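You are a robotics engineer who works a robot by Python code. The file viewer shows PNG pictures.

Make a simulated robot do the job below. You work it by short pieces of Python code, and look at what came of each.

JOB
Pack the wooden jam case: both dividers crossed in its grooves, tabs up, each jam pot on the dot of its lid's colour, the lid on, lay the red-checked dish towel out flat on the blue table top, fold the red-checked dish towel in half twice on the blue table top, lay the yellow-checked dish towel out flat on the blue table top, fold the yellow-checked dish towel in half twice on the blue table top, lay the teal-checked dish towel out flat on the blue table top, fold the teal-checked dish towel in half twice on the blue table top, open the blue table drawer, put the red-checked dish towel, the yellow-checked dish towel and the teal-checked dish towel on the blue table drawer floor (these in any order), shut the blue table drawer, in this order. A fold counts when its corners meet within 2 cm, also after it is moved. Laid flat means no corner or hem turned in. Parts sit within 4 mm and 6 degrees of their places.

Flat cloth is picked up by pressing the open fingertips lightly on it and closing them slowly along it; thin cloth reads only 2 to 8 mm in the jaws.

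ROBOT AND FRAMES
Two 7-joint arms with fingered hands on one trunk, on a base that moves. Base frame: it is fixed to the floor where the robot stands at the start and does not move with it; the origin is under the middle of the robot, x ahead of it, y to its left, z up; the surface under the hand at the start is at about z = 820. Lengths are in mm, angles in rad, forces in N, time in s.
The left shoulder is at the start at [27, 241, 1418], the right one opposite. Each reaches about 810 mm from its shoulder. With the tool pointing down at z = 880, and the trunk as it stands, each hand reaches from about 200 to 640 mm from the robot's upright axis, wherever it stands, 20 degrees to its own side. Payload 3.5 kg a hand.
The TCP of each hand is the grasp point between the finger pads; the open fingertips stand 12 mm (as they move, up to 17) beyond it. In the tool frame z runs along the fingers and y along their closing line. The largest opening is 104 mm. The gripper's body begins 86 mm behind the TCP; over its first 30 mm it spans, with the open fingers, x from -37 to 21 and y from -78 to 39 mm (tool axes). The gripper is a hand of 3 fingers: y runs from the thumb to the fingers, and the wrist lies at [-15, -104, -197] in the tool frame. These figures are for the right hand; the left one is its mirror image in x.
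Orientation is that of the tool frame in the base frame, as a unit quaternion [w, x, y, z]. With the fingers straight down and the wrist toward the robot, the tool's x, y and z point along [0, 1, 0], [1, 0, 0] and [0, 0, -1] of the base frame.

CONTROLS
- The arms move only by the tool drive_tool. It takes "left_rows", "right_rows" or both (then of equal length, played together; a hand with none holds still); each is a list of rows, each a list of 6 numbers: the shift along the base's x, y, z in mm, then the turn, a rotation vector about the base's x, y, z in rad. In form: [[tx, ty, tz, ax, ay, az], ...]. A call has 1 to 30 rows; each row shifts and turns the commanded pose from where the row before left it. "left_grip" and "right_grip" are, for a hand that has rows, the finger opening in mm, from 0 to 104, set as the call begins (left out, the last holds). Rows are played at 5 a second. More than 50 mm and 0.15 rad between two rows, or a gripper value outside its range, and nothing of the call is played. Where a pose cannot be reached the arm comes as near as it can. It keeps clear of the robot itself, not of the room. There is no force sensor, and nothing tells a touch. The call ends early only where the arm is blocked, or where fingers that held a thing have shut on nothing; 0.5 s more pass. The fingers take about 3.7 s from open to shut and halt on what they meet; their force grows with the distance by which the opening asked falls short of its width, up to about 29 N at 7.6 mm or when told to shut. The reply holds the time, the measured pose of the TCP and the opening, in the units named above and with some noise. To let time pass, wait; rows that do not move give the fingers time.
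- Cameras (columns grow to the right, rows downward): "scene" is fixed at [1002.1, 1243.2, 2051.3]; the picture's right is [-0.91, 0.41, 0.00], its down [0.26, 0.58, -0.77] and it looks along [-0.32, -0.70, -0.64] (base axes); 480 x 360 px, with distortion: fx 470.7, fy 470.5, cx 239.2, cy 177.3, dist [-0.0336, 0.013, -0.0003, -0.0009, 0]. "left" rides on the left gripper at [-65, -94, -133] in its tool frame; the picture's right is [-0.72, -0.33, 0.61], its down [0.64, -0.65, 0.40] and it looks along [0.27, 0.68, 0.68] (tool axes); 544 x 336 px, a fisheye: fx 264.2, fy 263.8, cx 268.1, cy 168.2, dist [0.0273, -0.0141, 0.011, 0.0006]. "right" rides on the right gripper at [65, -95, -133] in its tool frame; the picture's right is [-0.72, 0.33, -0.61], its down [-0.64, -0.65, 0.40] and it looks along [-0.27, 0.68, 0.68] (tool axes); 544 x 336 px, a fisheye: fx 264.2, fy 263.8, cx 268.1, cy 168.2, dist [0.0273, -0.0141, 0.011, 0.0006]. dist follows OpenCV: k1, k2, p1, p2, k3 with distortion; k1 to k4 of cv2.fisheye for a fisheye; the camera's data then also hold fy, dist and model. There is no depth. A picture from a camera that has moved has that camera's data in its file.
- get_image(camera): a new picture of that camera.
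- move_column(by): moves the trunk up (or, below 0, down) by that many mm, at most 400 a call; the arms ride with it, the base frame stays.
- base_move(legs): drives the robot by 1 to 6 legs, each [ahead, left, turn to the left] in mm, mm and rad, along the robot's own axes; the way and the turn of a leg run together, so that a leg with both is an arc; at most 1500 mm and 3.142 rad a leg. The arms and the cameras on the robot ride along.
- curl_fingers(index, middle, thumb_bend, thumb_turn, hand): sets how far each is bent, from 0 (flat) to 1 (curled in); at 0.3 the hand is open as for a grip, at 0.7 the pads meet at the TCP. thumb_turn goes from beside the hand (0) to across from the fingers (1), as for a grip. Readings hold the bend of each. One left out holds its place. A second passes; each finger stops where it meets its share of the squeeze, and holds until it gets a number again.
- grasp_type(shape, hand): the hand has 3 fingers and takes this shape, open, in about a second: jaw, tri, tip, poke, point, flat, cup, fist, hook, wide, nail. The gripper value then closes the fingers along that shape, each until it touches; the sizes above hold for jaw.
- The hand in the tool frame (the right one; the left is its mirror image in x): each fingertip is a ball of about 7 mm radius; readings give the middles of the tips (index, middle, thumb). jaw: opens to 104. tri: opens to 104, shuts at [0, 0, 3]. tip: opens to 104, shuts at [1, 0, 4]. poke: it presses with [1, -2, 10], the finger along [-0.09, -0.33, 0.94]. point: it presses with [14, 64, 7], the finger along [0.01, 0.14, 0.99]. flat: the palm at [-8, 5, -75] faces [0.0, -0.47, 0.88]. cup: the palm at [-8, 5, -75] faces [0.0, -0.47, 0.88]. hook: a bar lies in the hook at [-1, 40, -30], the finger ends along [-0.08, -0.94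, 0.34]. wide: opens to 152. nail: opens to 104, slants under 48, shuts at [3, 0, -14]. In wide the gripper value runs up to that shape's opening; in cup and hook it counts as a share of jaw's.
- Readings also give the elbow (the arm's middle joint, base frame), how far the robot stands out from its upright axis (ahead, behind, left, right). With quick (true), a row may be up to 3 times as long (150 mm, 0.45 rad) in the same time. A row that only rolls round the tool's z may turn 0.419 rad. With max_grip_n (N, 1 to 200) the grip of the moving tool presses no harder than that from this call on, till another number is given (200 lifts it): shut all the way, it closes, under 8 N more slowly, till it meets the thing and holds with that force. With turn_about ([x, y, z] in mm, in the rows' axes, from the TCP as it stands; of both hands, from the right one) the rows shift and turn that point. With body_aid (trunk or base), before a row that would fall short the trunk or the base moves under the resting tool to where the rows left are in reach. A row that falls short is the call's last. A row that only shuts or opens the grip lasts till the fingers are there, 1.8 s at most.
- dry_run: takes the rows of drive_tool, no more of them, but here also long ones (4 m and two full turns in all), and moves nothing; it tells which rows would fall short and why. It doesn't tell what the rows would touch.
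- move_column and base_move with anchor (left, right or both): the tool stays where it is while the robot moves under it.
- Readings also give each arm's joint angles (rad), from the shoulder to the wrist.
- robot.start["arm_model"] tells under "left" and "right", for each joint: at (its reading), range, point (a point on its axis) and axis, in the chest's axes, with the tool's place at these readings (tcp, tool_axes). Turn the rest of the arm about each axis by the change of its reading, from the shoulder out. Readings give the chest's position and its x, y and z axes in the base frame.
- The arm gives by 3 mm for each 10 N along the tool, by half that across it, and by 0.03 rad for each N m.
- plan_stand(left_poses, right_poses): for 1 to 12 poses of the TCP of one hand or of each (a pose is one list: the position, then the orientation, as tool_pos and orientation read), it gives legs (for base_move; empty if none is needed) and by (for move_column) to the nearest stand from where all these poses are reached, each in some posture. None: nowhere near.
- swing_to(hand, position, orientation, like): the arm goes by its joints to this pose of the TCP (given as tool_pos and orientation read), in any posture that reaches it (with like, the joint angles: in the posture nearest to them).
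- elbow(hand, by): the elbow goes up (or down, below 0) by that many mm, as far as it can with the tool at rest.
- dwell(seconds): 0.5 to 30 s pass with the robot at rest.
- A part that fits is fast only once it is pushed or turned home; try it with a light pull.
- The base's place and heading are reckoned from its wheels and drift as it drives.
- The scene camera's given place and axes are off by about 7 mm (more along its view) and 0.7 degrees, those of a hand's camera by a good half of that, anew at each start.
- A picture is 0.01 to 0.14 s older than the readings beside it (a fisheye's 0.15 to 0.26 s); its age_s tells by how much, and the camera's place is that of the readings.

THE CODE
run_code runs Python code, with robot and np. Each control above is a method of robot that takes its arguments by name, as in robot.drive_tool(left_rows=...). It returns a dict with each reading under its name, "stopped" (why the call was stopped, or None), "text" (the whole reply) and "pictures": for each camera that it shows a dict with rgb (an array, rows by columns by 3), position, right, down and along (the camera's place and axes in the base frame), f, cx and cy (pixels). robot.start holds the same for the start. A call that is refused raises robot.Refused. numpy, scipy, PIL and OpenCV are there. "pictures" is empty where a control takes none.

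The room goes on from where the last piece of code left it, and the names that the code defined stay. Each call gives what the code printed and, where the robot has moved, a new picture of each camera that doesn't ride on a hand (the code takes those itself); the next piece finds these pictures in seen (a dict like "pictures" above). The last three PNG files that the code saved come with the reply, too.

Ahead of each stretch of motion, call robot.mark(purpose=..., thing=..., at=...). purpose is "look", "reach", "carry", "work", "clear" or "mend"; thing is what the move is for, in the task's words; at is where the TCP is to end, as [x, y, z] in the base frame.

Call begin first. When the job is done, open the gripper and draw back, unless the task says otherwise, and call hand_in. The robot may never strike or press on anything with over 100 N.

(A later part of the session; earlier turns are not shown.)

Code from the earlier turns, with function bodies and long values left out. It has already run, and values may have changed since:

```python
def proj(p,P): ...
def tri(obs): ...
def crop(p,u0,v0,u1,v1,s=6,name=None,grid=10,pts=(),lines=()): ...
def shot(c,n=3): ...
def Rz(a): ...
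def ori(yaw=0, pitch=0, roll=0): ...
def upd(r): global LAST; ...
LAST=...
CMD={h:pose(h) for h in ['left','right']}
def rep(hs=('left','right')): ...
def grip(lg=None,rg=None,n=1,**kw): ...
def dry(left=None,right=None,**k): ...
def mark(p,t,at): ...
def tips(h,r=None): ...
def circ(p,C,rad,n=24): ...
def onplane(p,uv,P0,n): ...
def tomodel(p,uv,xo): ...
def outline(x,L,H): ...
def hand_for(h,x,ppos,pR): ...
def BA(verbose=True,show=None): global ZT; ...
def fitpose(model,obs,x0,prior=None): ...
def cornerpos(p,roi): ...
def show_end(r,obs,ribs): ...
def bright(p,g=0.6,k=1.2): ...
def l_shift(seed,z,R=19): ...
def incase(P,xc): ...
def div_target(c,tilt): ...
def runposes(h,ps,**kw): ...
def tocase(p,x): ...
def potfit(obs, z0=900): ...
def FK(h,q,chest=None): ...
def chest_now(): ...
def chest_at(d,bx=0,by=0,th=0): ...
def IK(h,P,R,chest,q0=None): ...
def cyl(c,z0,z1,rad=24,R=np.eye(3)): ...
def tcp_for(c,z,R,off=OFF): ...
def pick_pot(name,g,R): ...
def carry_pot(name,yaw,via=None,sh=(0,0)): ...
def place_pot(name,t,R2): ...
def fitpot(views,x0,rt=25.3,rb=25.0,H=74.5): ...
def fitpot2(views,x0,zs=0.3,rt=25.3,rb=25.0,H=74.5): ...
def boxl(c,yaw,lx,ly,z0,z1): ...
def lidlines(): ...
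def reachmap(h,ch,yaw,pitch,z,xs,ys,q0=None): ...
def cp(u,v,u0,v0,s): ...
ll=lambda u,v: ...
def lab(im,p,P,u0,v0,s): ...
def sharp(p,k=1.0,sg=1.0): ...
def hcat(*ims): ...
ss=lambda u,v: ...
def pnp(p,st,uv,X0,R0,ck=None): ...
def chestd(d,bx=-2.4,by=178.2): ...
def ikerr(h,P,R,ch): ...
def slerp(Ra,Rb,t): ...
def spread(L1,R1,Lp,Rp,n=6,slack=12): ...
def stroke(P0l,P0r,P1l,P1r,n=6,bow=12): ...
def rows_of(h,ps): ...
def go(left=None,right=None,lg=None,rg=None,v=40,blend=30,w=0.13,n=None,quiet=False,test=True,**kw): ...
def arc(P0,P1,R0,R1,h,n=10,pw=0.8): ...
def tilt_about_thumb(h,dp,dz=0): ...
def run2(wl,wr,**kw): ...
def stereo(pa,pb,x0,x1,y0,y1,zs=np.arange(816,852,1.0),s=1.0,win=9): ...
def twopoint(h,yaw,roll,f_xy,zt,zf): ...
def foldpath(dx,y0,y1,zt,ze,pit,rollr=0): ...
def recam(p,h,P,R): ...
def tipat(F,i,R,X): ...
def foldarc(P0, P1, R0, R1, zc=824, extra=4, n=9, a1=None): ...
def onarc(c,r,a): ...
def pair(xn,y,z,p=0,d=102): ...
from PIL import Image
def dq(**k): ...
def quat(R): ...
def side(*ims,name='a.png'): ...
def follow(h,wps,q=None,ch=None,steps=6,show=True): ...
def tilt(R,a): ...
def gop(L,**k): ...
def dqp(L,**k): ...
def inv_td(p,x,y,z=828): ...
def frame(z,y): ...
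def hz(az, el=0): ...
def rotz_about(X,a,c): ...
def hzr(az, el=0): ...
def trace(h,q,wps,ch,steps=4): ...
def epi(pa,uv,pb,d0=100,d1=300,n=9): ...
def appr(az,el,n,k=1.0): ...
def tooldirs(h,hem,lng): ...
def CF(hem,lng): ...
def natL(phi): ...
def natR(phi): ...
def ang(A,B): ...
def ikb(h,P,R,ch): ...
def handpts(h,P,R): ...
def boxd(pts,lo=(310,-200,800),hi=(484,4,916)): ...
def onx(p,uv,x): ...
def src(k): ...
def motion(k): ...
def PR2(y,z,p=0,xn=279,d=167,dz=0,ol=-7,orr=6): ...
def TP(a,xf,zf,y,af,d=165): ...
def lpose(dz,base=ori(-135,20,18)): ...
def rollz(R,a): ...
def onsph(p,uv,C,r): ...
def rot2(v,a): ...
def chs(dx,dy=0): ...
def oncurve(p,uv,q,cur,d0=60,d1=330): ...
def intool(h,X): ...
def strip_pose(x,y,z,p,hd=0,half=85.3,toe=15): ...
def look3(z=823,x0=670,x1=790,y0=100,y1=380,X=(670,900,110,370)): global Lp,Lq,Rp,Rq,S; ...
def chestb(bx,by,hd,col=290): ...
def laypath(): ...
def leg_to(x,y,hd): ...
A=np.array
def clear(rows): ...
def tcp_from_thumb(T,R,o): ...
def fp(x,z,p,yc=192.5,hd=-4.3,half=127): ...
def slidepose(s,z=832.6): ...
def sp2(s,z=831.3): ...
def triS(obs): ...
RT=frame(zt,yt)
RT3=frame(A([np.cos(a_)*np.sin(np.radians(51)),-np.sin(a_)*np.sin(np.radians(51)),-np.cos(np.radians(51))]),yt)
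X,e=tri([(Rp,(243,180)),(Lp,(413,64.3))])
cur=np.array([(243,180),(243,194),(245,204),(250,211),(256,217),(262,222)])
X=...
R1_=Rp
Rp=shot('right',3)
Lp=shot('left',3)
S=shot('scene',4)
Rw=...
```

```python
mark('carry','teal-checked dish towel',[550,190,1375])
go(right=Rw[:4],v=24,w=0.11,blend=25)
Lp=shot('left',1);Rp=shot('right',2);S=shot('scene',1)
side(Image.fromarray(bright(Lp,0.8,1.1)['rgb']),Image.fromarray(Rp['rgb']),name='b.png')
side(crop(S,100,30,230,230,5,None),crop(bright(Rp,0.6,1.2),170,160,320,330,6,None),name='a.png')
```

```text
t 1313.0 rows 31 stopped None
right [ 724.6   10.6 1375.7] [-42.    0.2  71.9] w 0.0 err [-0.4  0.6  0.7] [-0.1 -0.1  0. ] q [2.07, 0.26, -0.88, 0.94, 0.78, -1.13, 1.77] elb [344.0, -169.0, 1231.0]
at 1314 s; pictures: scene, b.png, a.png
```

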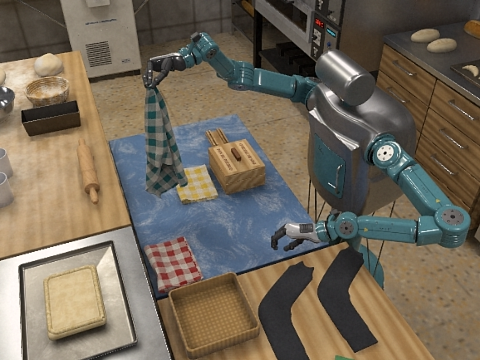

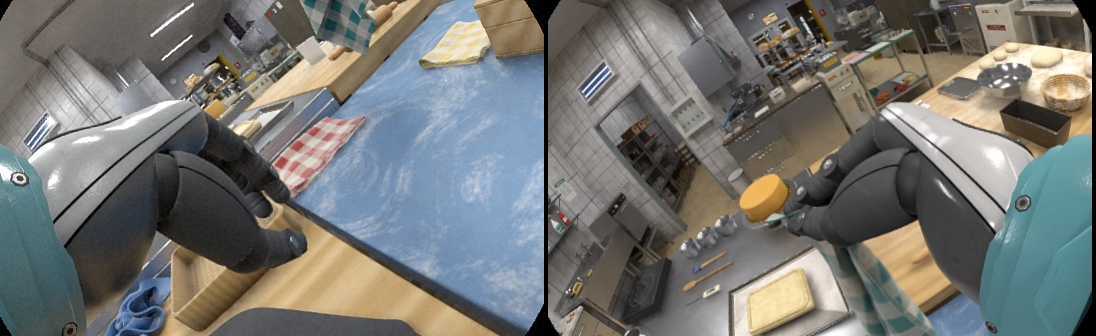

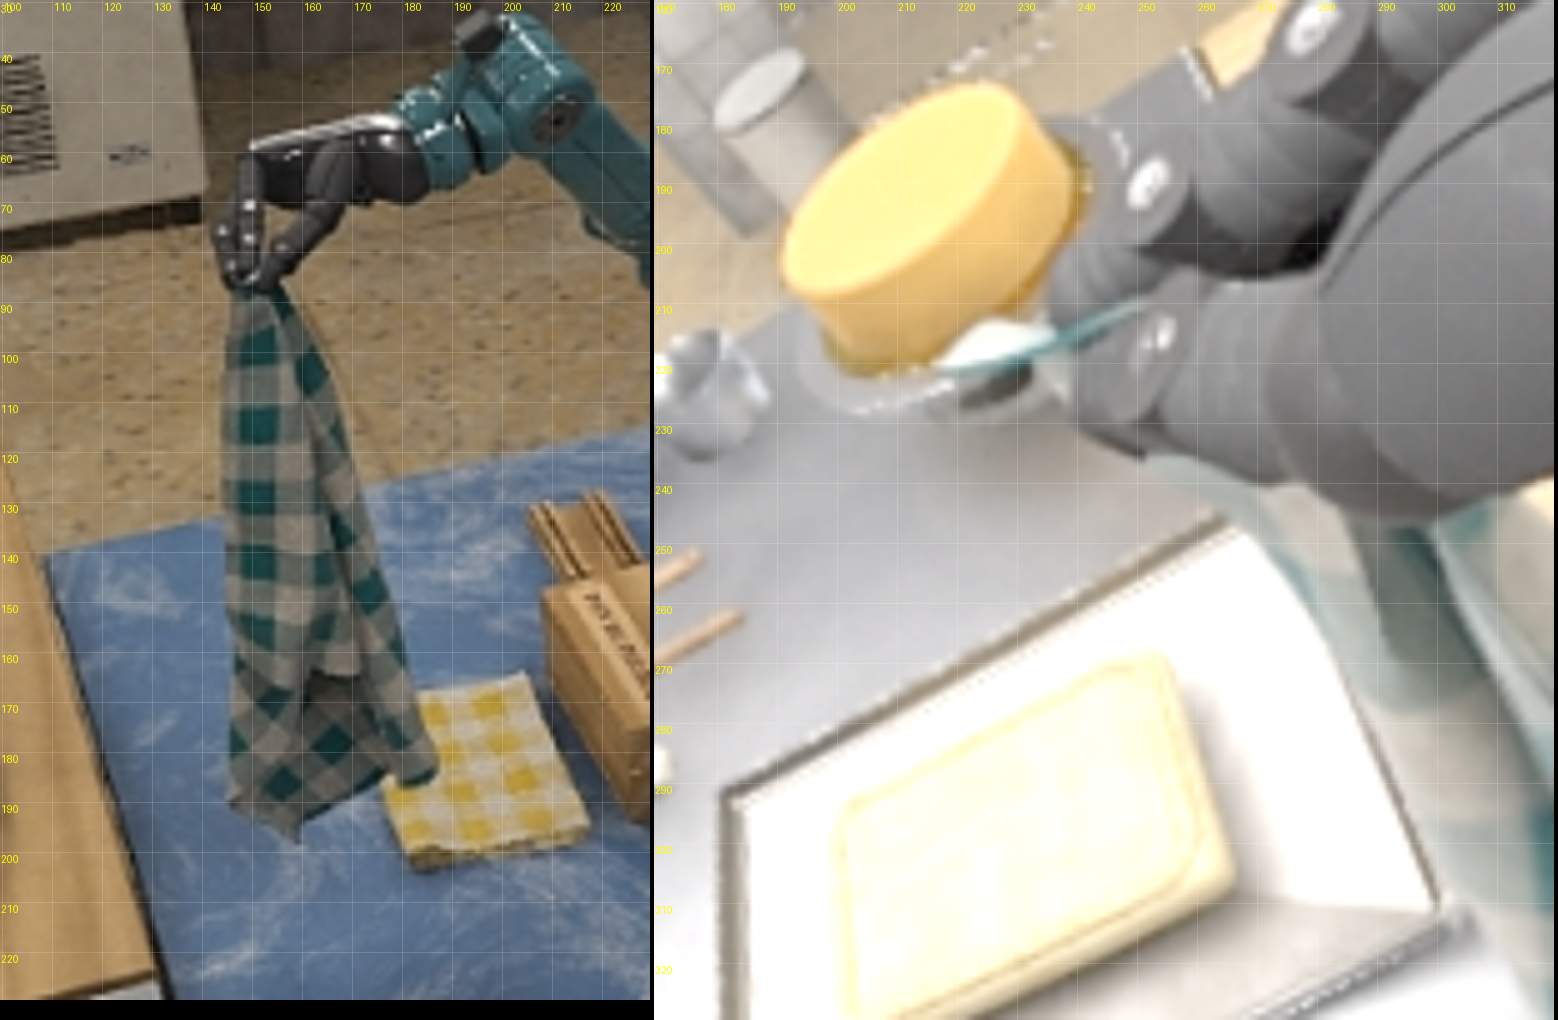

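```python
Lw=[(A([500,420,1030.]),slerp(CMD['left'][1],hz(-88,0),0.55)),(A([535,385,1100.]),hz(-88,0))]
print(dq(left=Lw,right=Rw[4:],v=25)); follow('left',Lw)
mark('carry','teal-checked dish towel',[550,190,1375])
go(left=Lw,right=Rw[4:],v=18,w=0.11,blend=25,lg=24)
upd(robot.dwell(seconds=3))
Lp=shot('left',2);S=shot('scene',2);Rp=shot('right',2)
crop(bright(Lp,0.8,1.1),0,0,544,336,3,'b.png')
side(crop(S,180,80,310,280,6,None),crop(bright(Rp,0.8,1.1),220,180,400,336,4,None),name='a.png')
```

```text
every row is in reach
   [ 500.  420. 1030.] [ 1.01  1.48 -0.86  1.85  2.58 -0.53 -0.2 ] 0.0 [ 113.  666. 1106.]
   [ 535.  385. 1100.] [ 1.02  1.29 -0.8   1.74  2.83 -0.53  0.15] 0.0 [ 154.  652. 1070.]
t 1320.6 rows 16 stopped None
left [ 535.6  384.3 1099.9] [  2.1  -0.1 -90.1] w 22.7 err [ 0.6 -0.7 -0.1] [-0.1  0.1  0.1] q [0.88, 1.24, -0.61, 1.74, 2.67, -0.55, 0.28] elb [155.0, 648.0, 1051.0]
right [ 549.2  191.4 1375.2] [-17.8   0.2  79.6] w 0.0 err [-0.8  1.4  0.2] [-0.5 -0.1  0.2] q [1.96, 0.23, -0.85, 1.59, 0.84, -1.23, 2.13] elb [355.0, -162.0, 1201.0]
at 1324 s; pictures: scene, b.png, a.png
```

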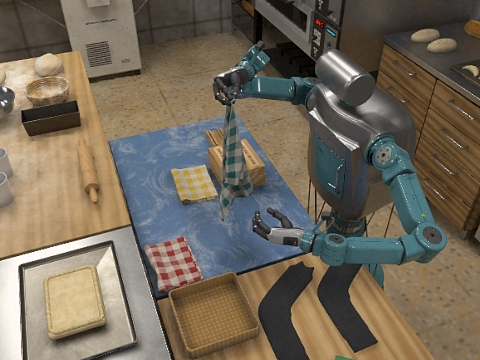

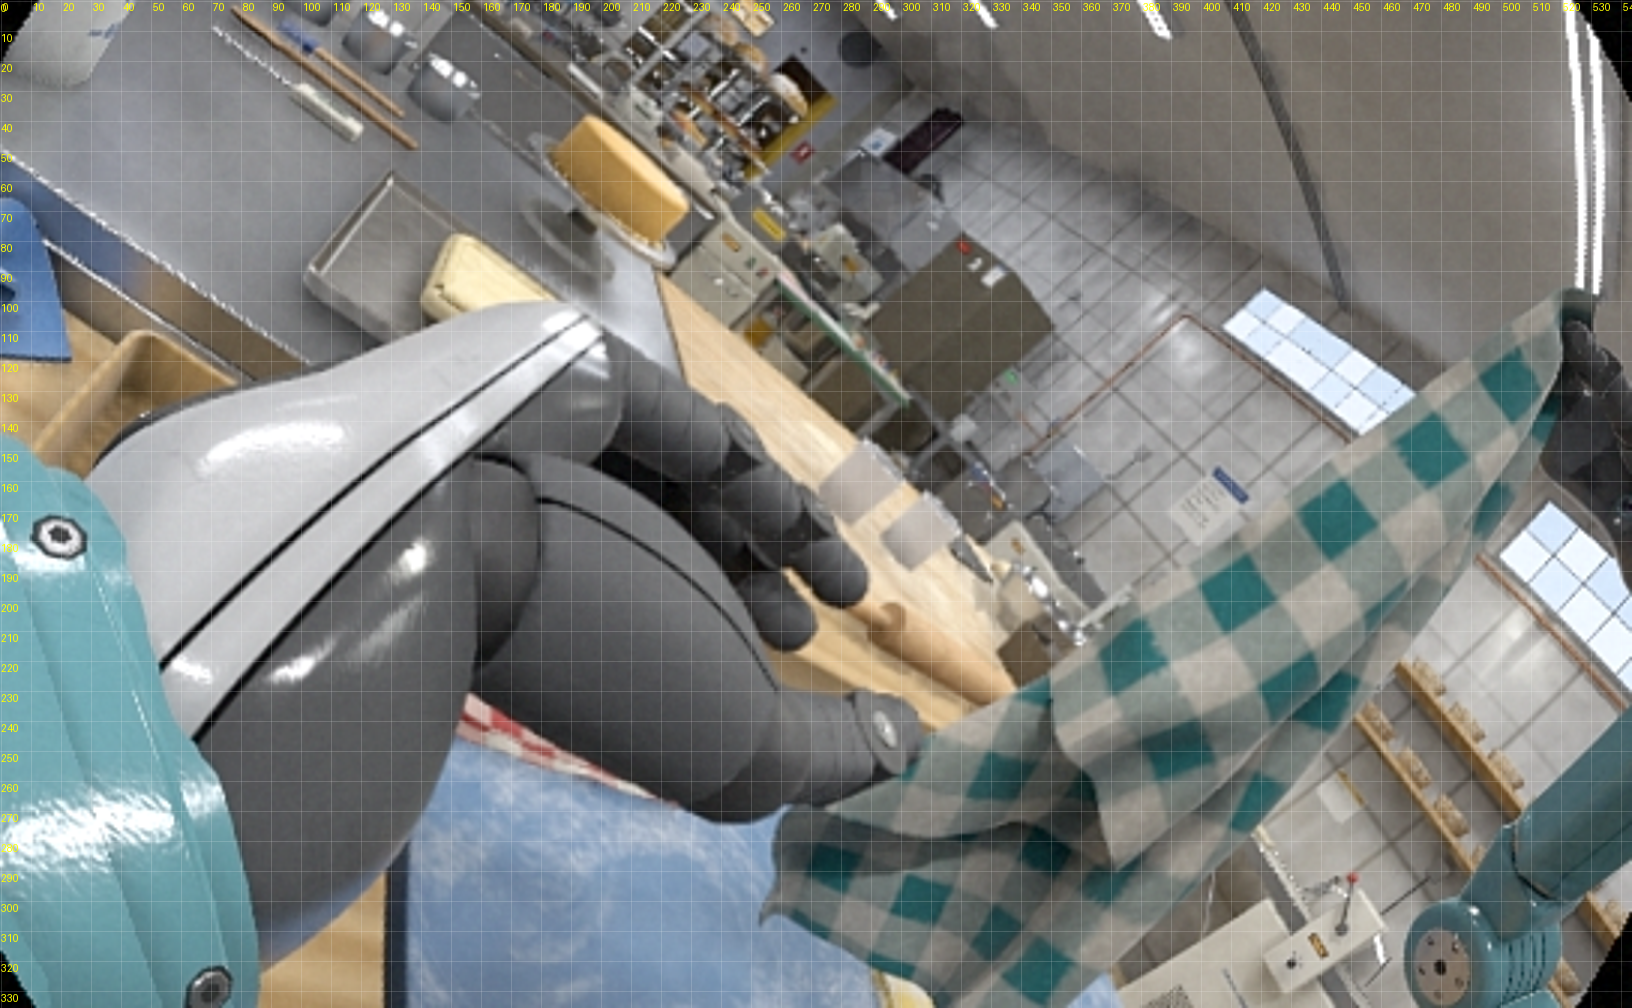

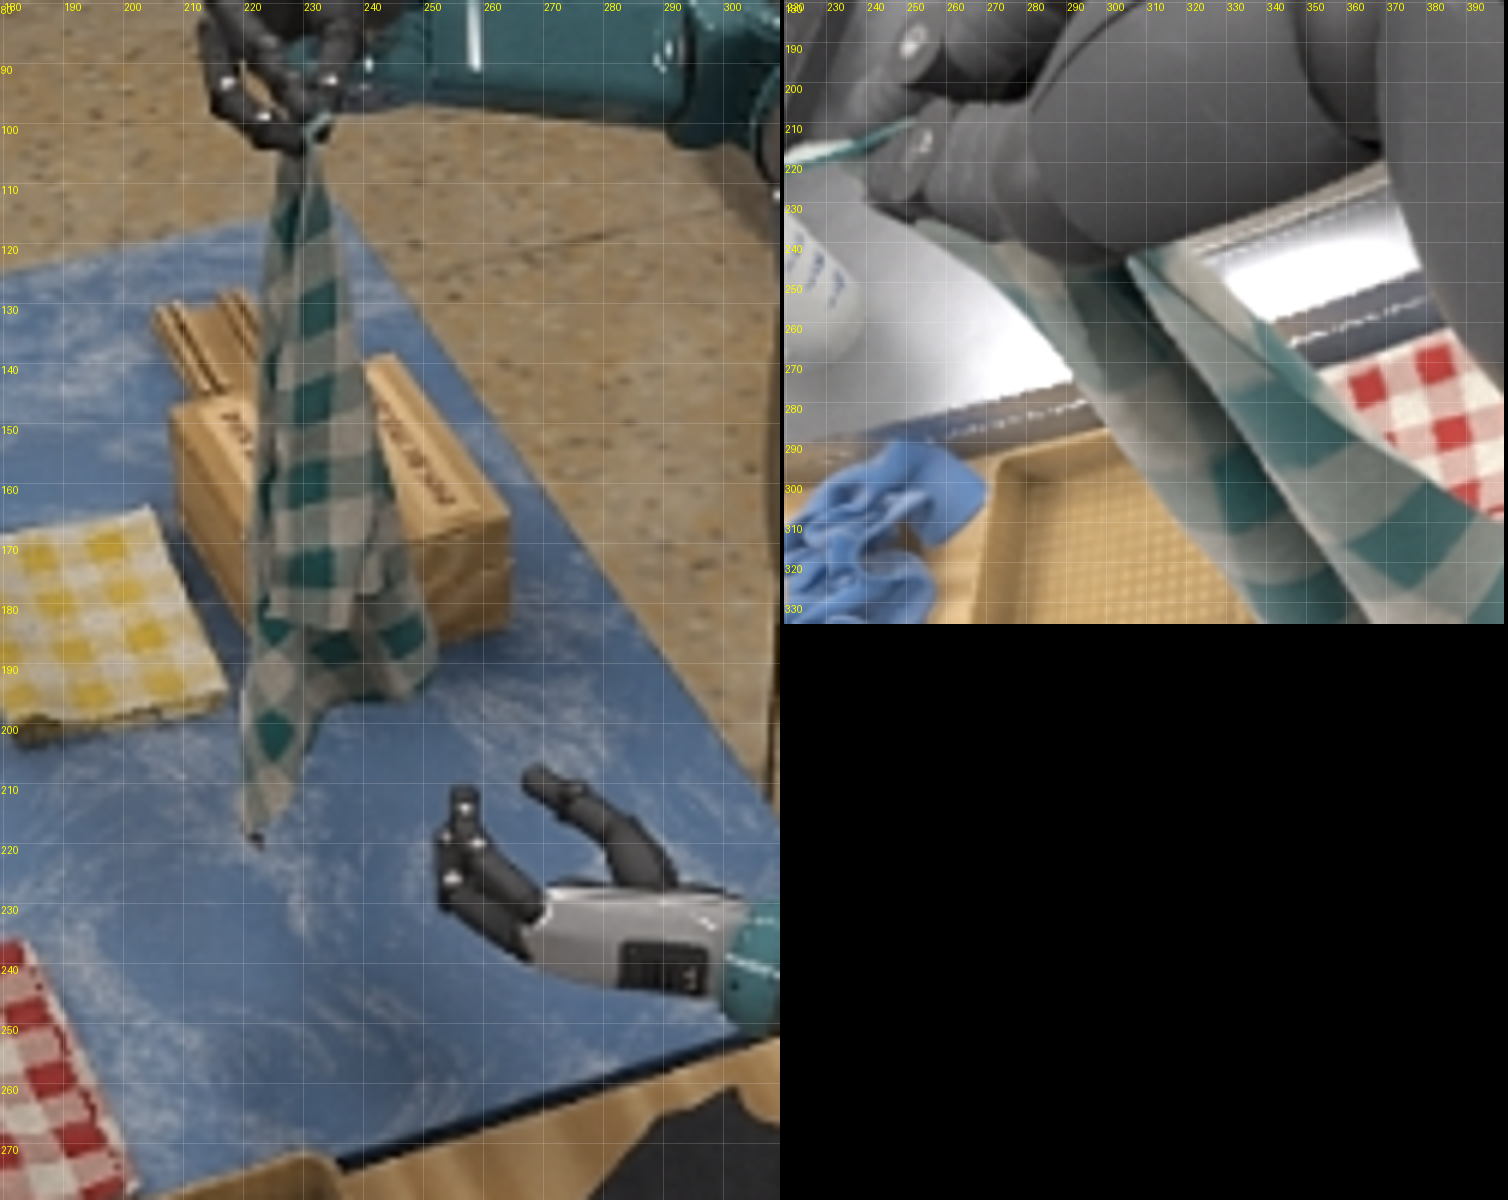

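```python
Lp=shot('left',5);S=shot('scene',8);LA=Lp;SA=S
side(crop(bright(Lp,0.7,1.3),330,190,460,320,7,None),crop(bright(S,0.8,1.2),212,145,258,200,16,None),name='a.png')
```

```text
at 1324 s; pictures: a.png
```

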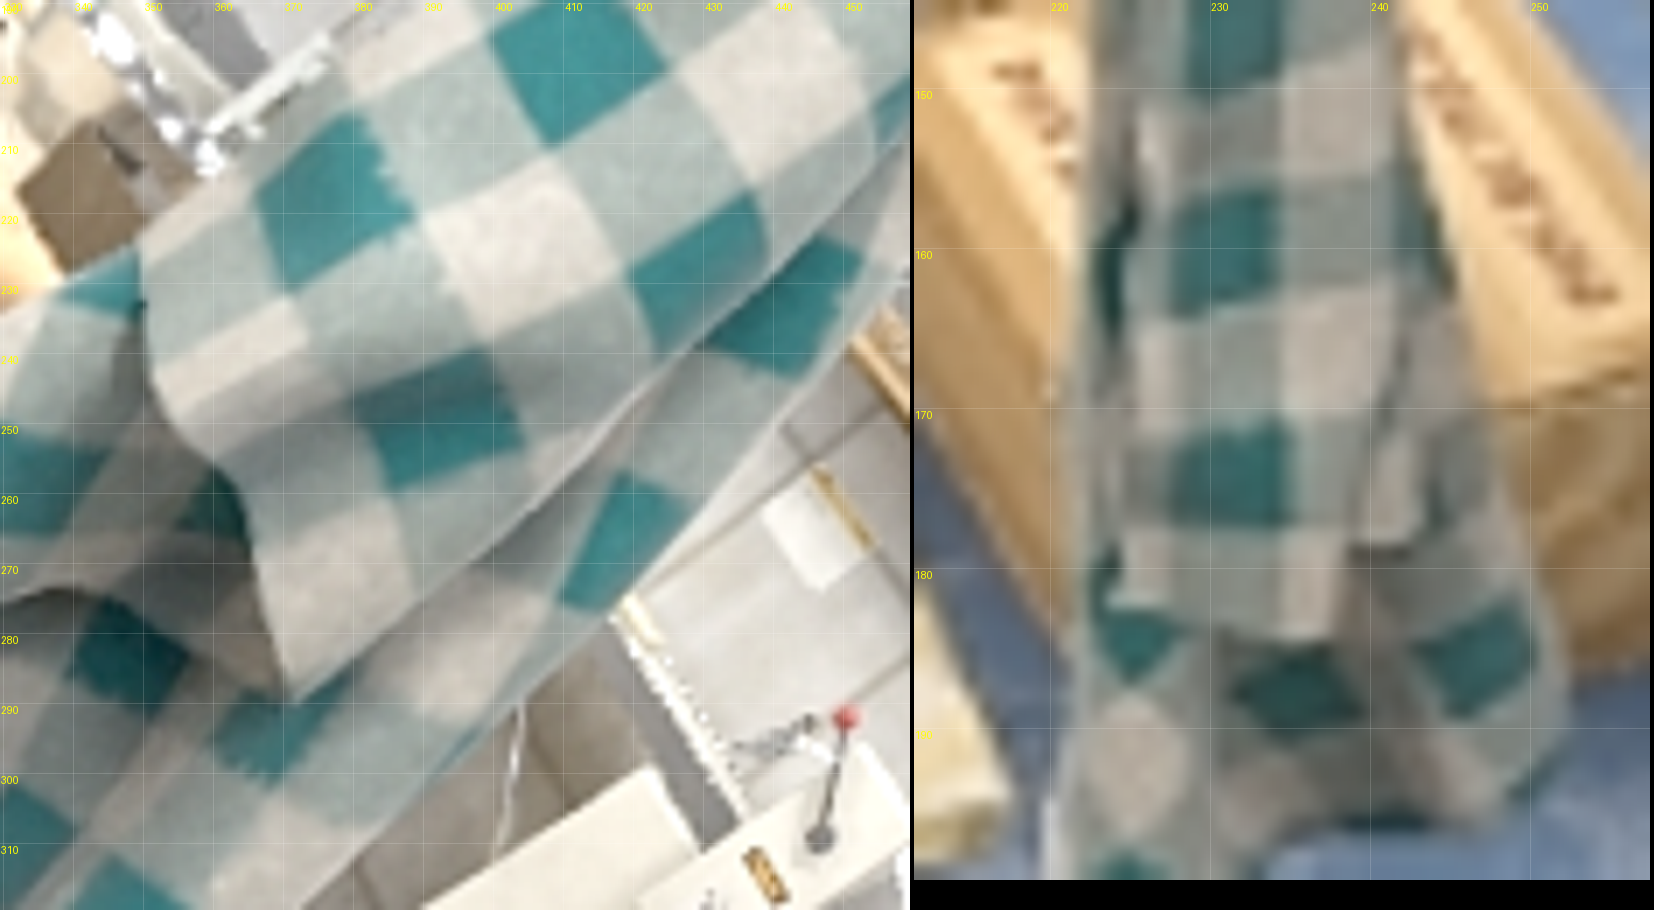

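```python
print([np.round(proj(S,t),1) for t in tips('left')],[np.round(proj(S,t),1) for t in tips('right')])
J=np.mean(tips('right'),0)
for nm,ul,us in (('C2',(350,222),(223.3,182.4)),('hem up1',(378,207),(224.5,171)),('dark a',(366,219),(227.5,177.5)),('dark b',(371.5,231.5),(235.5,177.5)),('dark c',(389,220),(235,170.8)),('dark d',(380,206),(227.7,171.5)),('long1',(350.5,231),(227,182.8)),('long2',(351.5,243),(234.5,184.3)),('long3',(358,253),(238,184.5)),('pleat',(372,290),(242.5,178))):
    X,e=triS([(LA,ul),(SA,us)]); print(nm,X.round(1),np.round(e,1).ravel(),round(np.linalg.norm(X-J)))
side(crop(S,245,195,300,250,14,None,pts=tips('left')),crop(S,205,80,250,125,14,None,pts=tips('right')),name='a.png')
```

```text
[array([254.5, 209.2]), array([254.4, 213.3]), array([266. , 206.7])] [array([229.4,  96.2]), array([228.1, 101.2]), array([230.9,  98.5])]
C2 [ 584.3  218.9 1105.2] [-1.4 -0.2  0.2 -0.5] 271
hem up1 [ 578.   214.4 1144.1] [-0.4 -0.1  0.1 -0.1] 232
dark a [ 571.9  223.8 1124.2] [-1.2 -0.2  0.2 -0.4] 252
dark b [ 550.1  234.4 1123.5] [-0.4 -0.1  0.1 -0.1] 253
dark c [ 549.7  229.7 1146.3] [-0.2 -0.   0.  -0.1] 229
dark d [ 572.1  225.  1147.4] [-0. -0.  0. -0.] 229
long1 [ 572.9  220.9 1100.6] [-1.1 -0.1  0.2 -0.4] 275
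long2 [ 553.6  234.5 1097.5] [-0.7 -0.1  0.1 -0.2] 278
long3 [ 540.9  235.6 1096.2] [-3.1 -0.5  0.5 -1. ] 280
pleat [ 505.9  194.8 1079.2] [-3.  -0.7  0.6 -1. ] 297
at 1324 s; pictures: a.png
```

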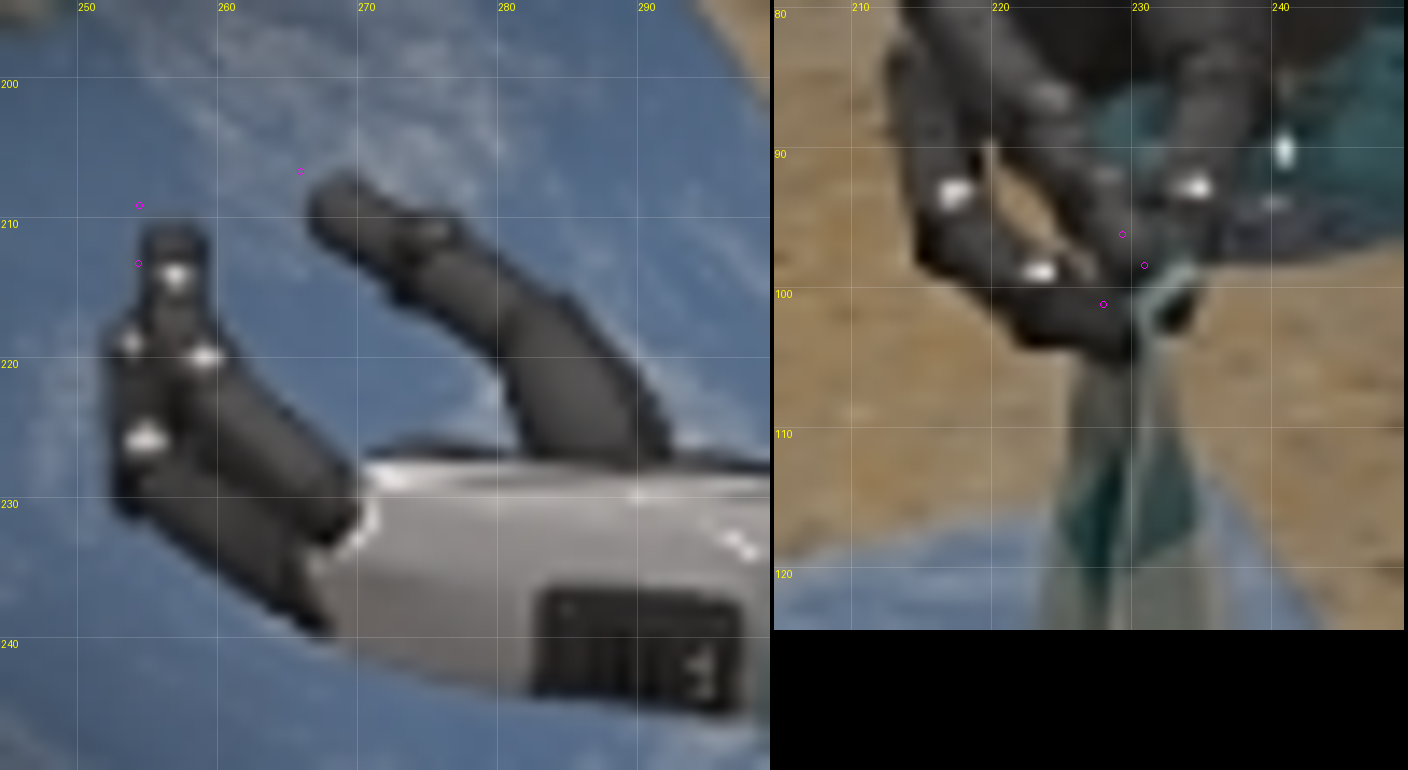

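```python
ch=chest_now()
qR0=np.array(LAST['right_joint angles']); qL0=np.array(LAST['left_joint angles'])
C2=A([584.3,218.9,1105.2]); Ph=CMD['right'][0]
for hp,az,el in [((450,170,1375),115,-10),((450,150,1375),125,-15),((430,130,1375),135,-20),((420,120,1370),145,-25),((470,150,1370),130,-25)]:
    o=trace('right',qR0,[CMD['right'],(A(hp,float),hzr(az,el))],ch,steps=8)[-1]
    d=az-72; c=A(hp)+Rz(d)@(C2-Ph)
    print(hp,az,el,o[0],round(o[1],1),'C2',c.round(),'ideal az',-202+d)
    for paz in (-202+d+5,-202+d+20):
        for pel in (0,20):
            R=hz(paz,pel)
            oo=trace('left',qL0,[CMD['left'],(c-130*R[:,2],R),(c+18*R[:,2],R)],ch,steps=8)
            print('    ',paz,pel,[(x[0],round(x[1],1)) for x in oo])
```

```text
(450, 170, 1375) 115 -10 [ 1.79  0.26 -0.53  1.5   1.65 -1.19  1.38] 0.0 C2 [ 455.  215. 1105.] ideal az -159
     -154 0 [(array([ 1.66,  0.24, -0.96,  0.2 ,  2.55, -1.97,  0.01]), np.float64(47.3)), (array([ 1.49,  0.59, -1.18,  1.23,  2.83, -1.47,  0.13]), np.float64(0.0))]
     -154 20 [(array([ 1.46,  0.21, -0.79,  0.2 ,  2.61, -1.97,  0.19]), np.float64(41.3)), (array([ 1.21,  0.53, -0.9 ,  1.27,  2.83, -1.44,  0.36]), np.float64(0.0))]
     -139 0 [(array([ 1.66,  0.32, -1.03,  0.2 ,  2.62, -1.92, -0.01]), np.float64(2.9)), (array([ 1.32,  0.74, -0.98,  1.52,  2.68, -1.15,  0.26]), np.float64(0.0))]
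     -139 20 [(array([ 1.41,  0.32, -0.82,  0.29,  2.69, -1.88,  0.13]), np.float64(0.0)), (array([ 1.05,  0.64, -0.77,  1.54,  2.74, -1.11,  0.37]), np.float64(0.0))]
(450, 150, 1375) 125 -15 [ 1.85  0.21 -0.48  1.26  1.81 -1.38  1.1 ] 0.0 C2 [ 448.  195. 1105.] ideal az -149
     -144 0 [(array([ 1.66,  0.26, -1.03,  0.2 ,  2.61, -1.93, -0.01]), np.float64(9.7)), (array([ 1.33,  0.66, -0.99,  1.48,  2.66, -1.21,  0.27]), np.float64(0.0))]
     -144 20 [(array([ 1.46,  0.23, -0.92,  0.2 ,  2.74, -1.93,  0.12]), np.float64(6.0)), (array([ 1.12,  0.6 , -0.87,  1.5 ,  2.79, -1.15,  0.34]), np.float64(0.0))]
     -129 0 [(array([ 1.35,  0.68, -0.81,  1.06,  2.58, -1.42,  0.23]), np.float64(0.0)), (array([ 1.18,  0.78, -0.86,  1.75,  2.5 , -0.89,  0.41]), np.float64(0.0))]
     -129 20 [(array([ 1.1 ,  0.63, -0.75,  1.07,  2.77, -1.37,  0.21]), np.float64(0.0)), (array([ 0.98,  0.71, -0.78,  1.75,  2.73, -0.81,  0.34]), np.float64(0.0))]
(430, 130, 1375) 135 -20 [ 1.91  0.17 -0.44  1.11  1.92 -1.56  0.93] 0.0 C2 [ 420.  174. 1105.] ideal az -139
     -134 0 [(array([ 1.34,  0.65, -0.83,  1.13,  2.58, -1.41,  0.25]), np.float64(0.0)), (array([ 1.19,  0.75, -0.88,  1.8 ,  2.5 , -0.89,  0.43]), np.float64(0.0))]
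     -134 20 [(array([ 1.1 ,  0.6 , -0.78,  1.14,  2.77, -1.36,  0.22]), np.float64(0.0)), (array([ 0.99,  0.69, -0.81,  1.81,  2.71, -0.82,  0.36]), np.float64(0.0))]
     -119 0 [(array([ 1.12,  0.95, -0.74,  1.59,  2.6 , -1.01,  0.32]), np.float64(0.0)), (array([ 1.17,  0.91, -0.95,  2.04,  2.37, -0.51,  0.57]), np.float64(0.0))]
     -119 20 [(array([ 0.83,  0.83, -0.65,  1.57,  2.83, -0.98,  0.16]), np.float64(0.0)), (array([ 0.9 ,  0.8 , -0.81,  2.03,  2.7 , -0.45,  0.29]), np.float64(0.0))]
(420, 120, 1370) 145 -25 [ 1.99  0.11 -0.43  0.9   1.98 -1.74  0.73] 0.0 C2 [ 402.  161. 1100.] ideal az -129
     -124 0 [(array([ 1.15,  0.89, -0.77,  1.56,  2.6 , -1.07,  0.31]), np.float64(0.0)), (array([ 1.16,  0.86, -0.95,  2.04,  2.39, -0.57,  0.54]), np.float64(0.0))]
     -124 20 [(array([ 0.87,  0.78, -0.69,  1.53,  2.81, -1.04,  0.17]), np.float64(0.0)), (array([ 0.9 ,  0.77, -0.83,  2.02,  2.69, -0.51,  0.31]), np.float64(0.0))]
     -109 0 [(array([ 0.91,  1.17, -0.66,  1.95,  2.65, -0.67,  0.31]), np.float64(0.0)), (array([ 1.45,  1.04, -1.36,  2.26,  2.21, -0.08,  0.77]), np.float64(0.0))]
     -109 20 [(array([ 0.53,  0.93, -0.47,  1.89,  2.83, -0.69,  0.08]), np.float64(0.0)), (array([ 0.84,  0.84, -0.86,  2.22,  2.67, -0.13,  0.23]), np.float64(0.0))]
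(470, 150, 1370) 130 -25 [ 2.01  0.12 -0.51  0.91  1.82 -1.56  0.8 ] 0.0 C2 [ 464.  194. 1100.] ideal az -144
     -139 0 [(array([ 1.65,  0.29, -1.07,  0.2 ,  2.65, -1.88, -0.02]), np.float64(5.7)), (array([ 1.35,  0.69, -1.04,  1.48,  2.69, -1.12,  0.23]), np.float64(0.0))]
     -139 20 [(array([ 1.45,  0.26, -0.93,  0.2 ,  2.77, -1.88,  0.09]), np.float64(3.3)), (array([ 1.13,  0.62, -0.89,  1.5 ,  2.81, -1.08,  0.3 ]), np.float64(0.0))]
     -124 0 [(array([ 1.3 ,  0.73, -0.8 ,  1.13,  2.57, -1.32,  0.24]), np.float64(0.0)), (array([ 1.18,  0.79, -0.87,  1.75,  2.47, -0.8 ,  0.42]), np.float64(0.0))]
     -124 20 [(array([ 1.06,  0.66, -0.72,  1.12,  2.78, -1.28,  0.18]), np.float64(0.0)), (array([ 0.97,  0.71, -0.78,  1.75,  2.71, -0.74,  0.31]), np.float64(0.0))]
at 1324 s; pictures: none, as the robot has not moved
```

```python
Ph2=A([432.,148,1375]); d=63
c=Ph2+Rz(d)@(C2-Ph); print(c.round())
RP=hz(-132,8)
Lw=[(A([530,345,1095.]),hz(-112,4)),(c-125*RP[:,2]+A([0,0,18]),RP)]
Rw=[(A([490,170,1375.]),hzr(104,-12)),(Ph2,hzr(135,-15))]
print(dq(left=Lw,right=Rw,v=16)); follow('left',Lw);follow('right',Rw)
mark('reach','teal-checked dish towel',c)
go(left=Lw,right=Rw,v=14,w=0.06,blend=20)
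upd(robot.dwell(seconds=4))
Lp=shot('left',3);S=shot('scene',4);LB=Lp
crop(bright(Lp,0.8,1.1),200,60,544,336,4,'b.png')
crop(bright(S,0.8,1.2),235,130,315,230,10,'a.png')
```

```text
[ 422.  192. 1105.]
every row is in reach
   [ 530.  345. 1095.] [ 1.11  0.93 -0.7   1.36  2.65 -1.09  0.24] 0.0 [ 232.  599. 1022.]
   [ 504.65  283.67 1105.8 ] [ 1.24  0.7  -0.78  1.2   2.67 -1.36  0.28] 0.0 [ 285.  548. 1019.]
   [ 490.  170. 1375.] [ 1.84  0.28 -0.61  1.48  1.48 -1.15  1.49] 0.0 [ 357. -181. 1169.]
   [ 432.  148. 1375.] [ 1.87  0.15 -0.44  1.14  1.93 -1.48  0.97] 0.0 [ 362. -145. 1179.]
t 1328.0 rows 20 stopped None
left [ 504.5  283.8 1106.2] [-41.7   0.1 -97.9] w 22.9 err [-0.1  0.1  0.4] [-0.  -0.1  0.3] q [1.15, 0.62, -0.56, 1.2, 2.5, -1.42, 0.38] elb [285.0, 532.0, 998.0]
right [ 431.2  148.9 1375.4] [44.8  0.4 74.9] w 0.0 err [-0.8  0.9  0.4] [ 0.2 -0.4 -0.2] q [1.86, 0.16, -0.46, 1.15, 1.94, -1.46, 0.97] elb [361.0, -147.0, 1180.0]
at 1332 s; pictures: scene, b.png, a.png
```

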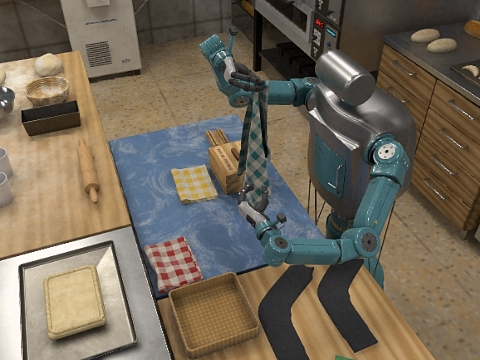

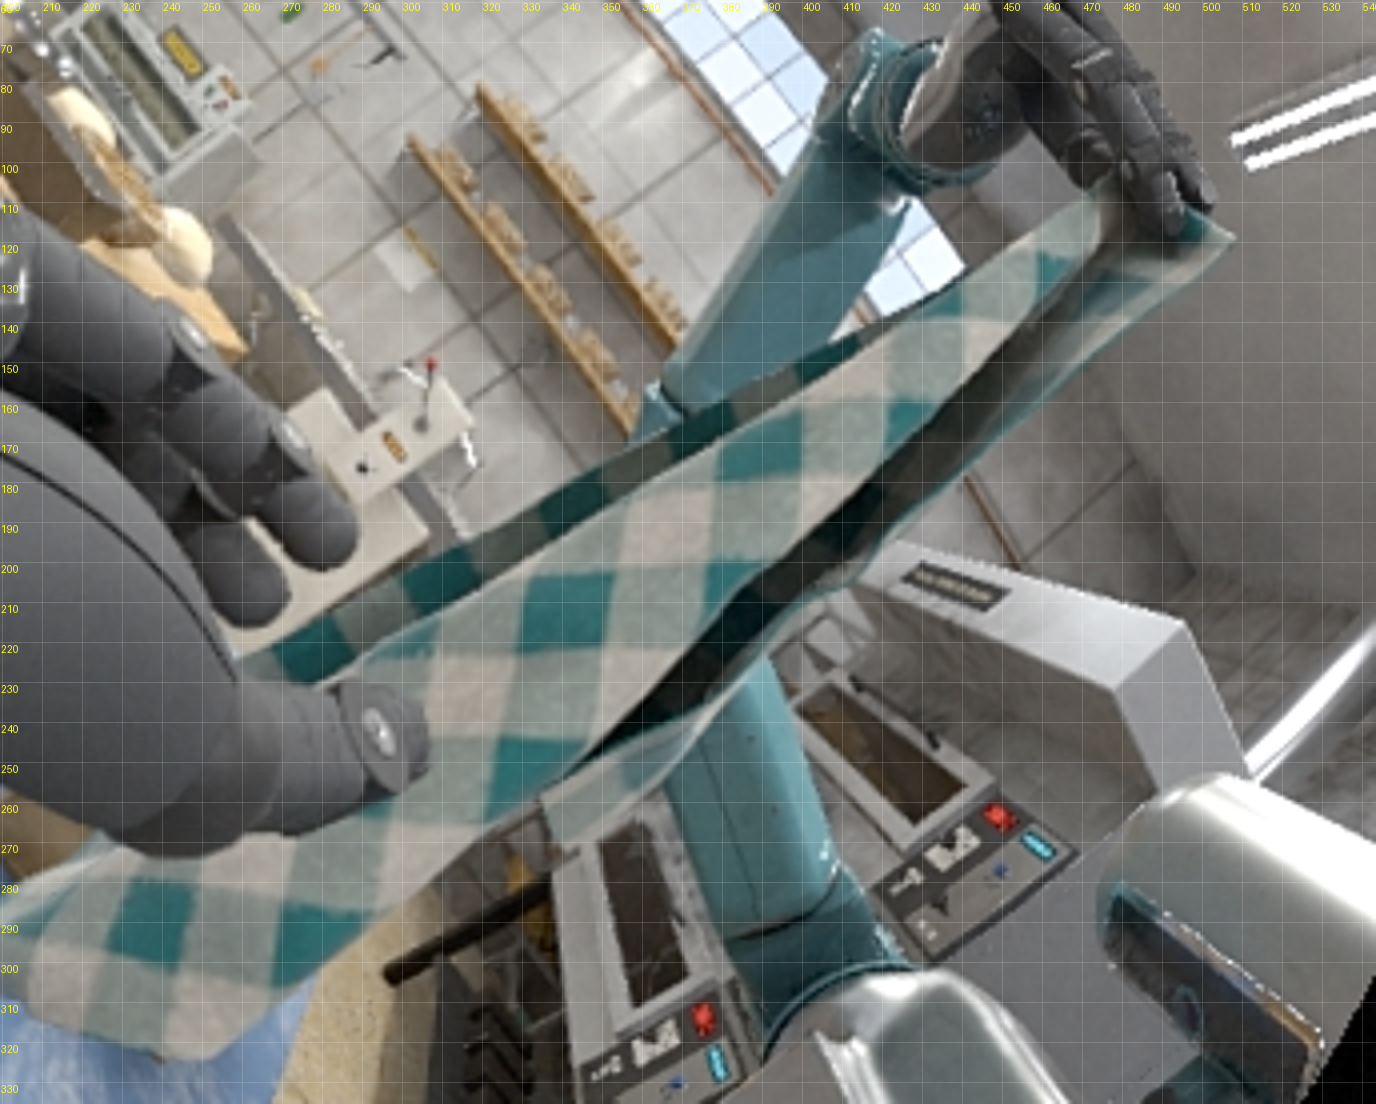

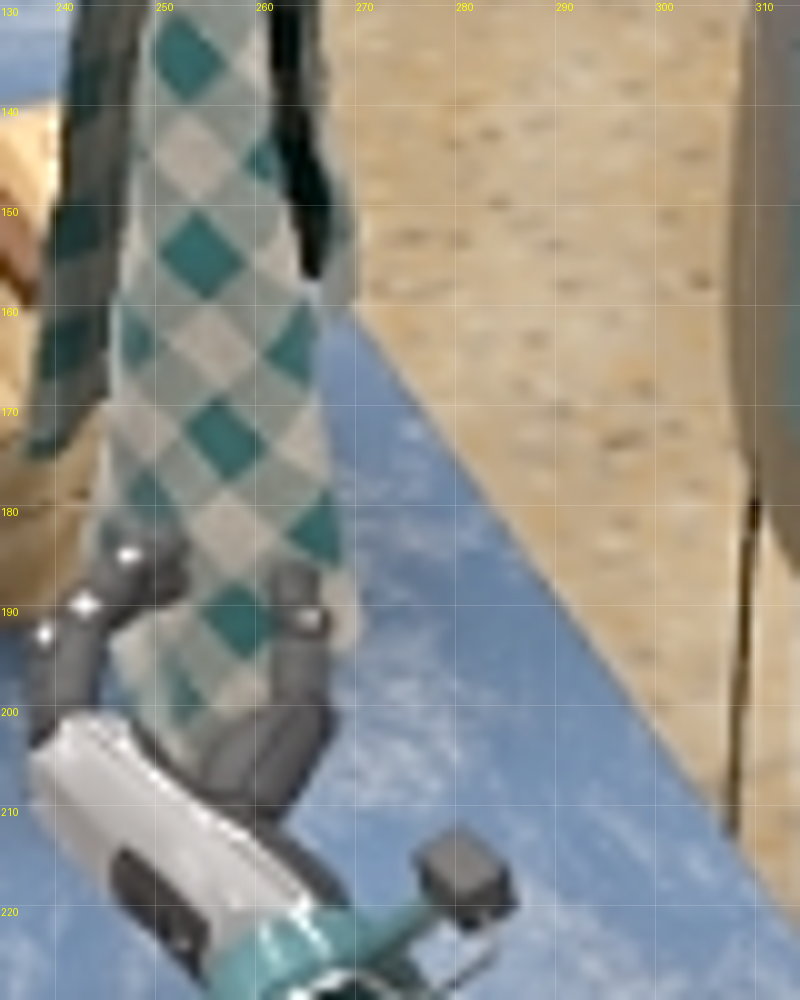

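```python
ims=[]
for i in range(3):
    upd(robot.dwell(seconds=1.0)); p=shot('left',1); ims.append(crop(bright(p,0.8,1.1),270,150,450,336,3,None))
side(*ims,name='a.png')
S=shot('scene',4);crop(bright(S,0.8,1.2),225,75,305,225,8,'b.png')
```

```text
at 1335 s; pictures: scene, a.png, b.png
```

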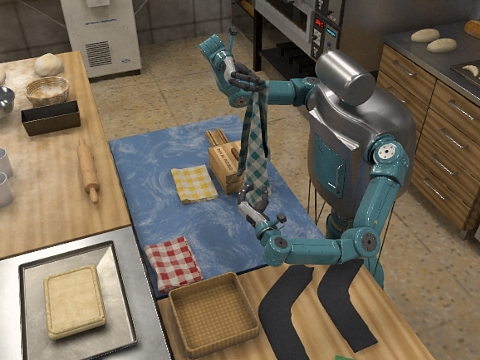

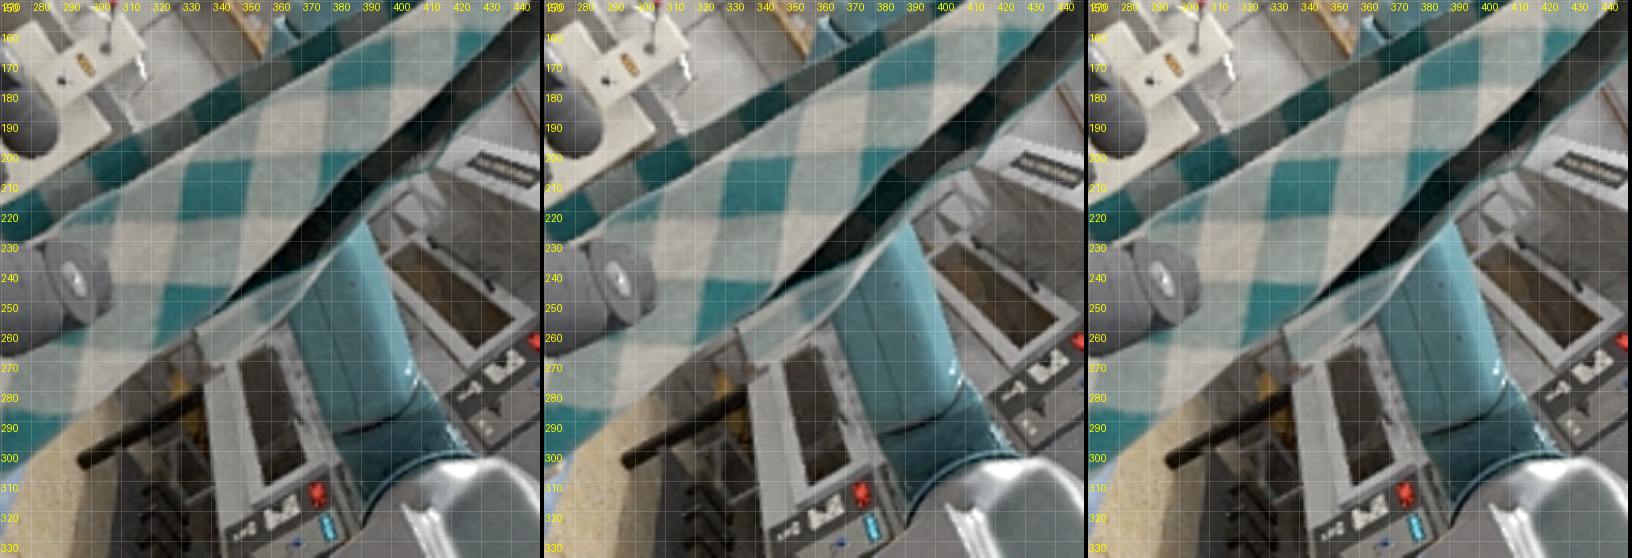

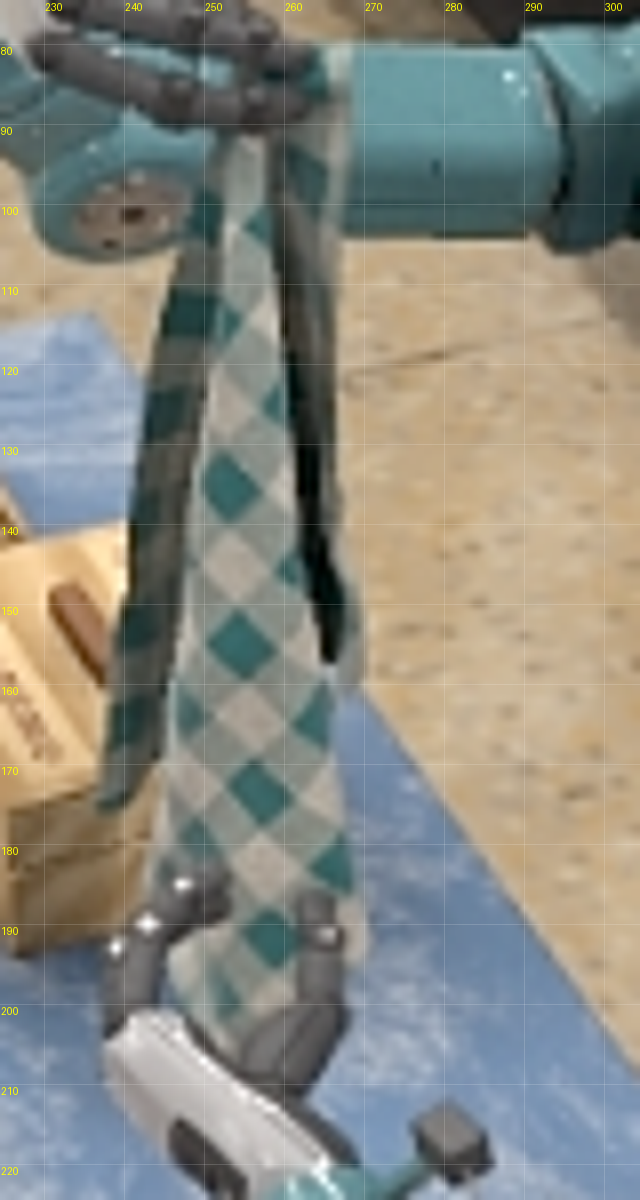

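```python
LB=shot('left',6);S=shot('scene',10);SA=S
J=np.mean(tips('right'),0)
side(crop(bright(LB,0.7,1.3),315,195,425,290,8,None),crop(bright(S,0.8,1.2),255,135,280,170,22,None),name='a.png')
def triS(obs,dpx=(2.3,2.8)):
    return tri([(p,(uv[0]-dpx[0],uv[1]-dpx[1])) if p is SA else (p,uv) for p,uv in obs])
for nm,ul,us in (('C2',(332,259),(265.7,157.5)),('long',(337,274),(267.5,162)),('hem',(373,238),(266.5,146))):
    X,e=triS([(LB,ul),(SA,us)]); print(nm,X.round(1),np.round(e,1).ravel(),round(np.linalg.norm(X-J)))
print(onsph(LB,(332,259),J,271))
print([ (np.round(X).astype(int).tolist(),np.round(proj(S,X)+[2.3,2.8],1).tolist(),round(np.linalg.norm(X-J))) for X in epi(LB,(332,259),None,260,420,9)])
```

```text
C2 [ 404.1  143.9 1092.8] [-0.4 -0.5  0.2 -0. ] 281
long [ 403.   169.9 1092. ] [-3.9 -5.3  2.2 -0.1] 282
hem [ 404.7  153.4 1147.5] [-2.1 -2.4  1.1 -0.1] 226
[]
[([430, 208, 1104], [268.0, 167.6], 275), ([422, 190, 1101], [267.4, 164.6], 275), ([415, 172, 1098], [266.9, 161.7], 276), ([407, 153, 1095], [266.4, 158.8], 279), ([400, 135, 1091], [265.9, 156.0], 283), ([392, 117, 1088], [265.4, 153.3], 289), ([385, 99, 1085], [265.0, 150.7], 295), ([377, 80, 1082], [264.5, 148.0], 303), ([370, 62, 1078], [264.0, 145.5], 312)]
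at 1335 s; pictures: a.png
```

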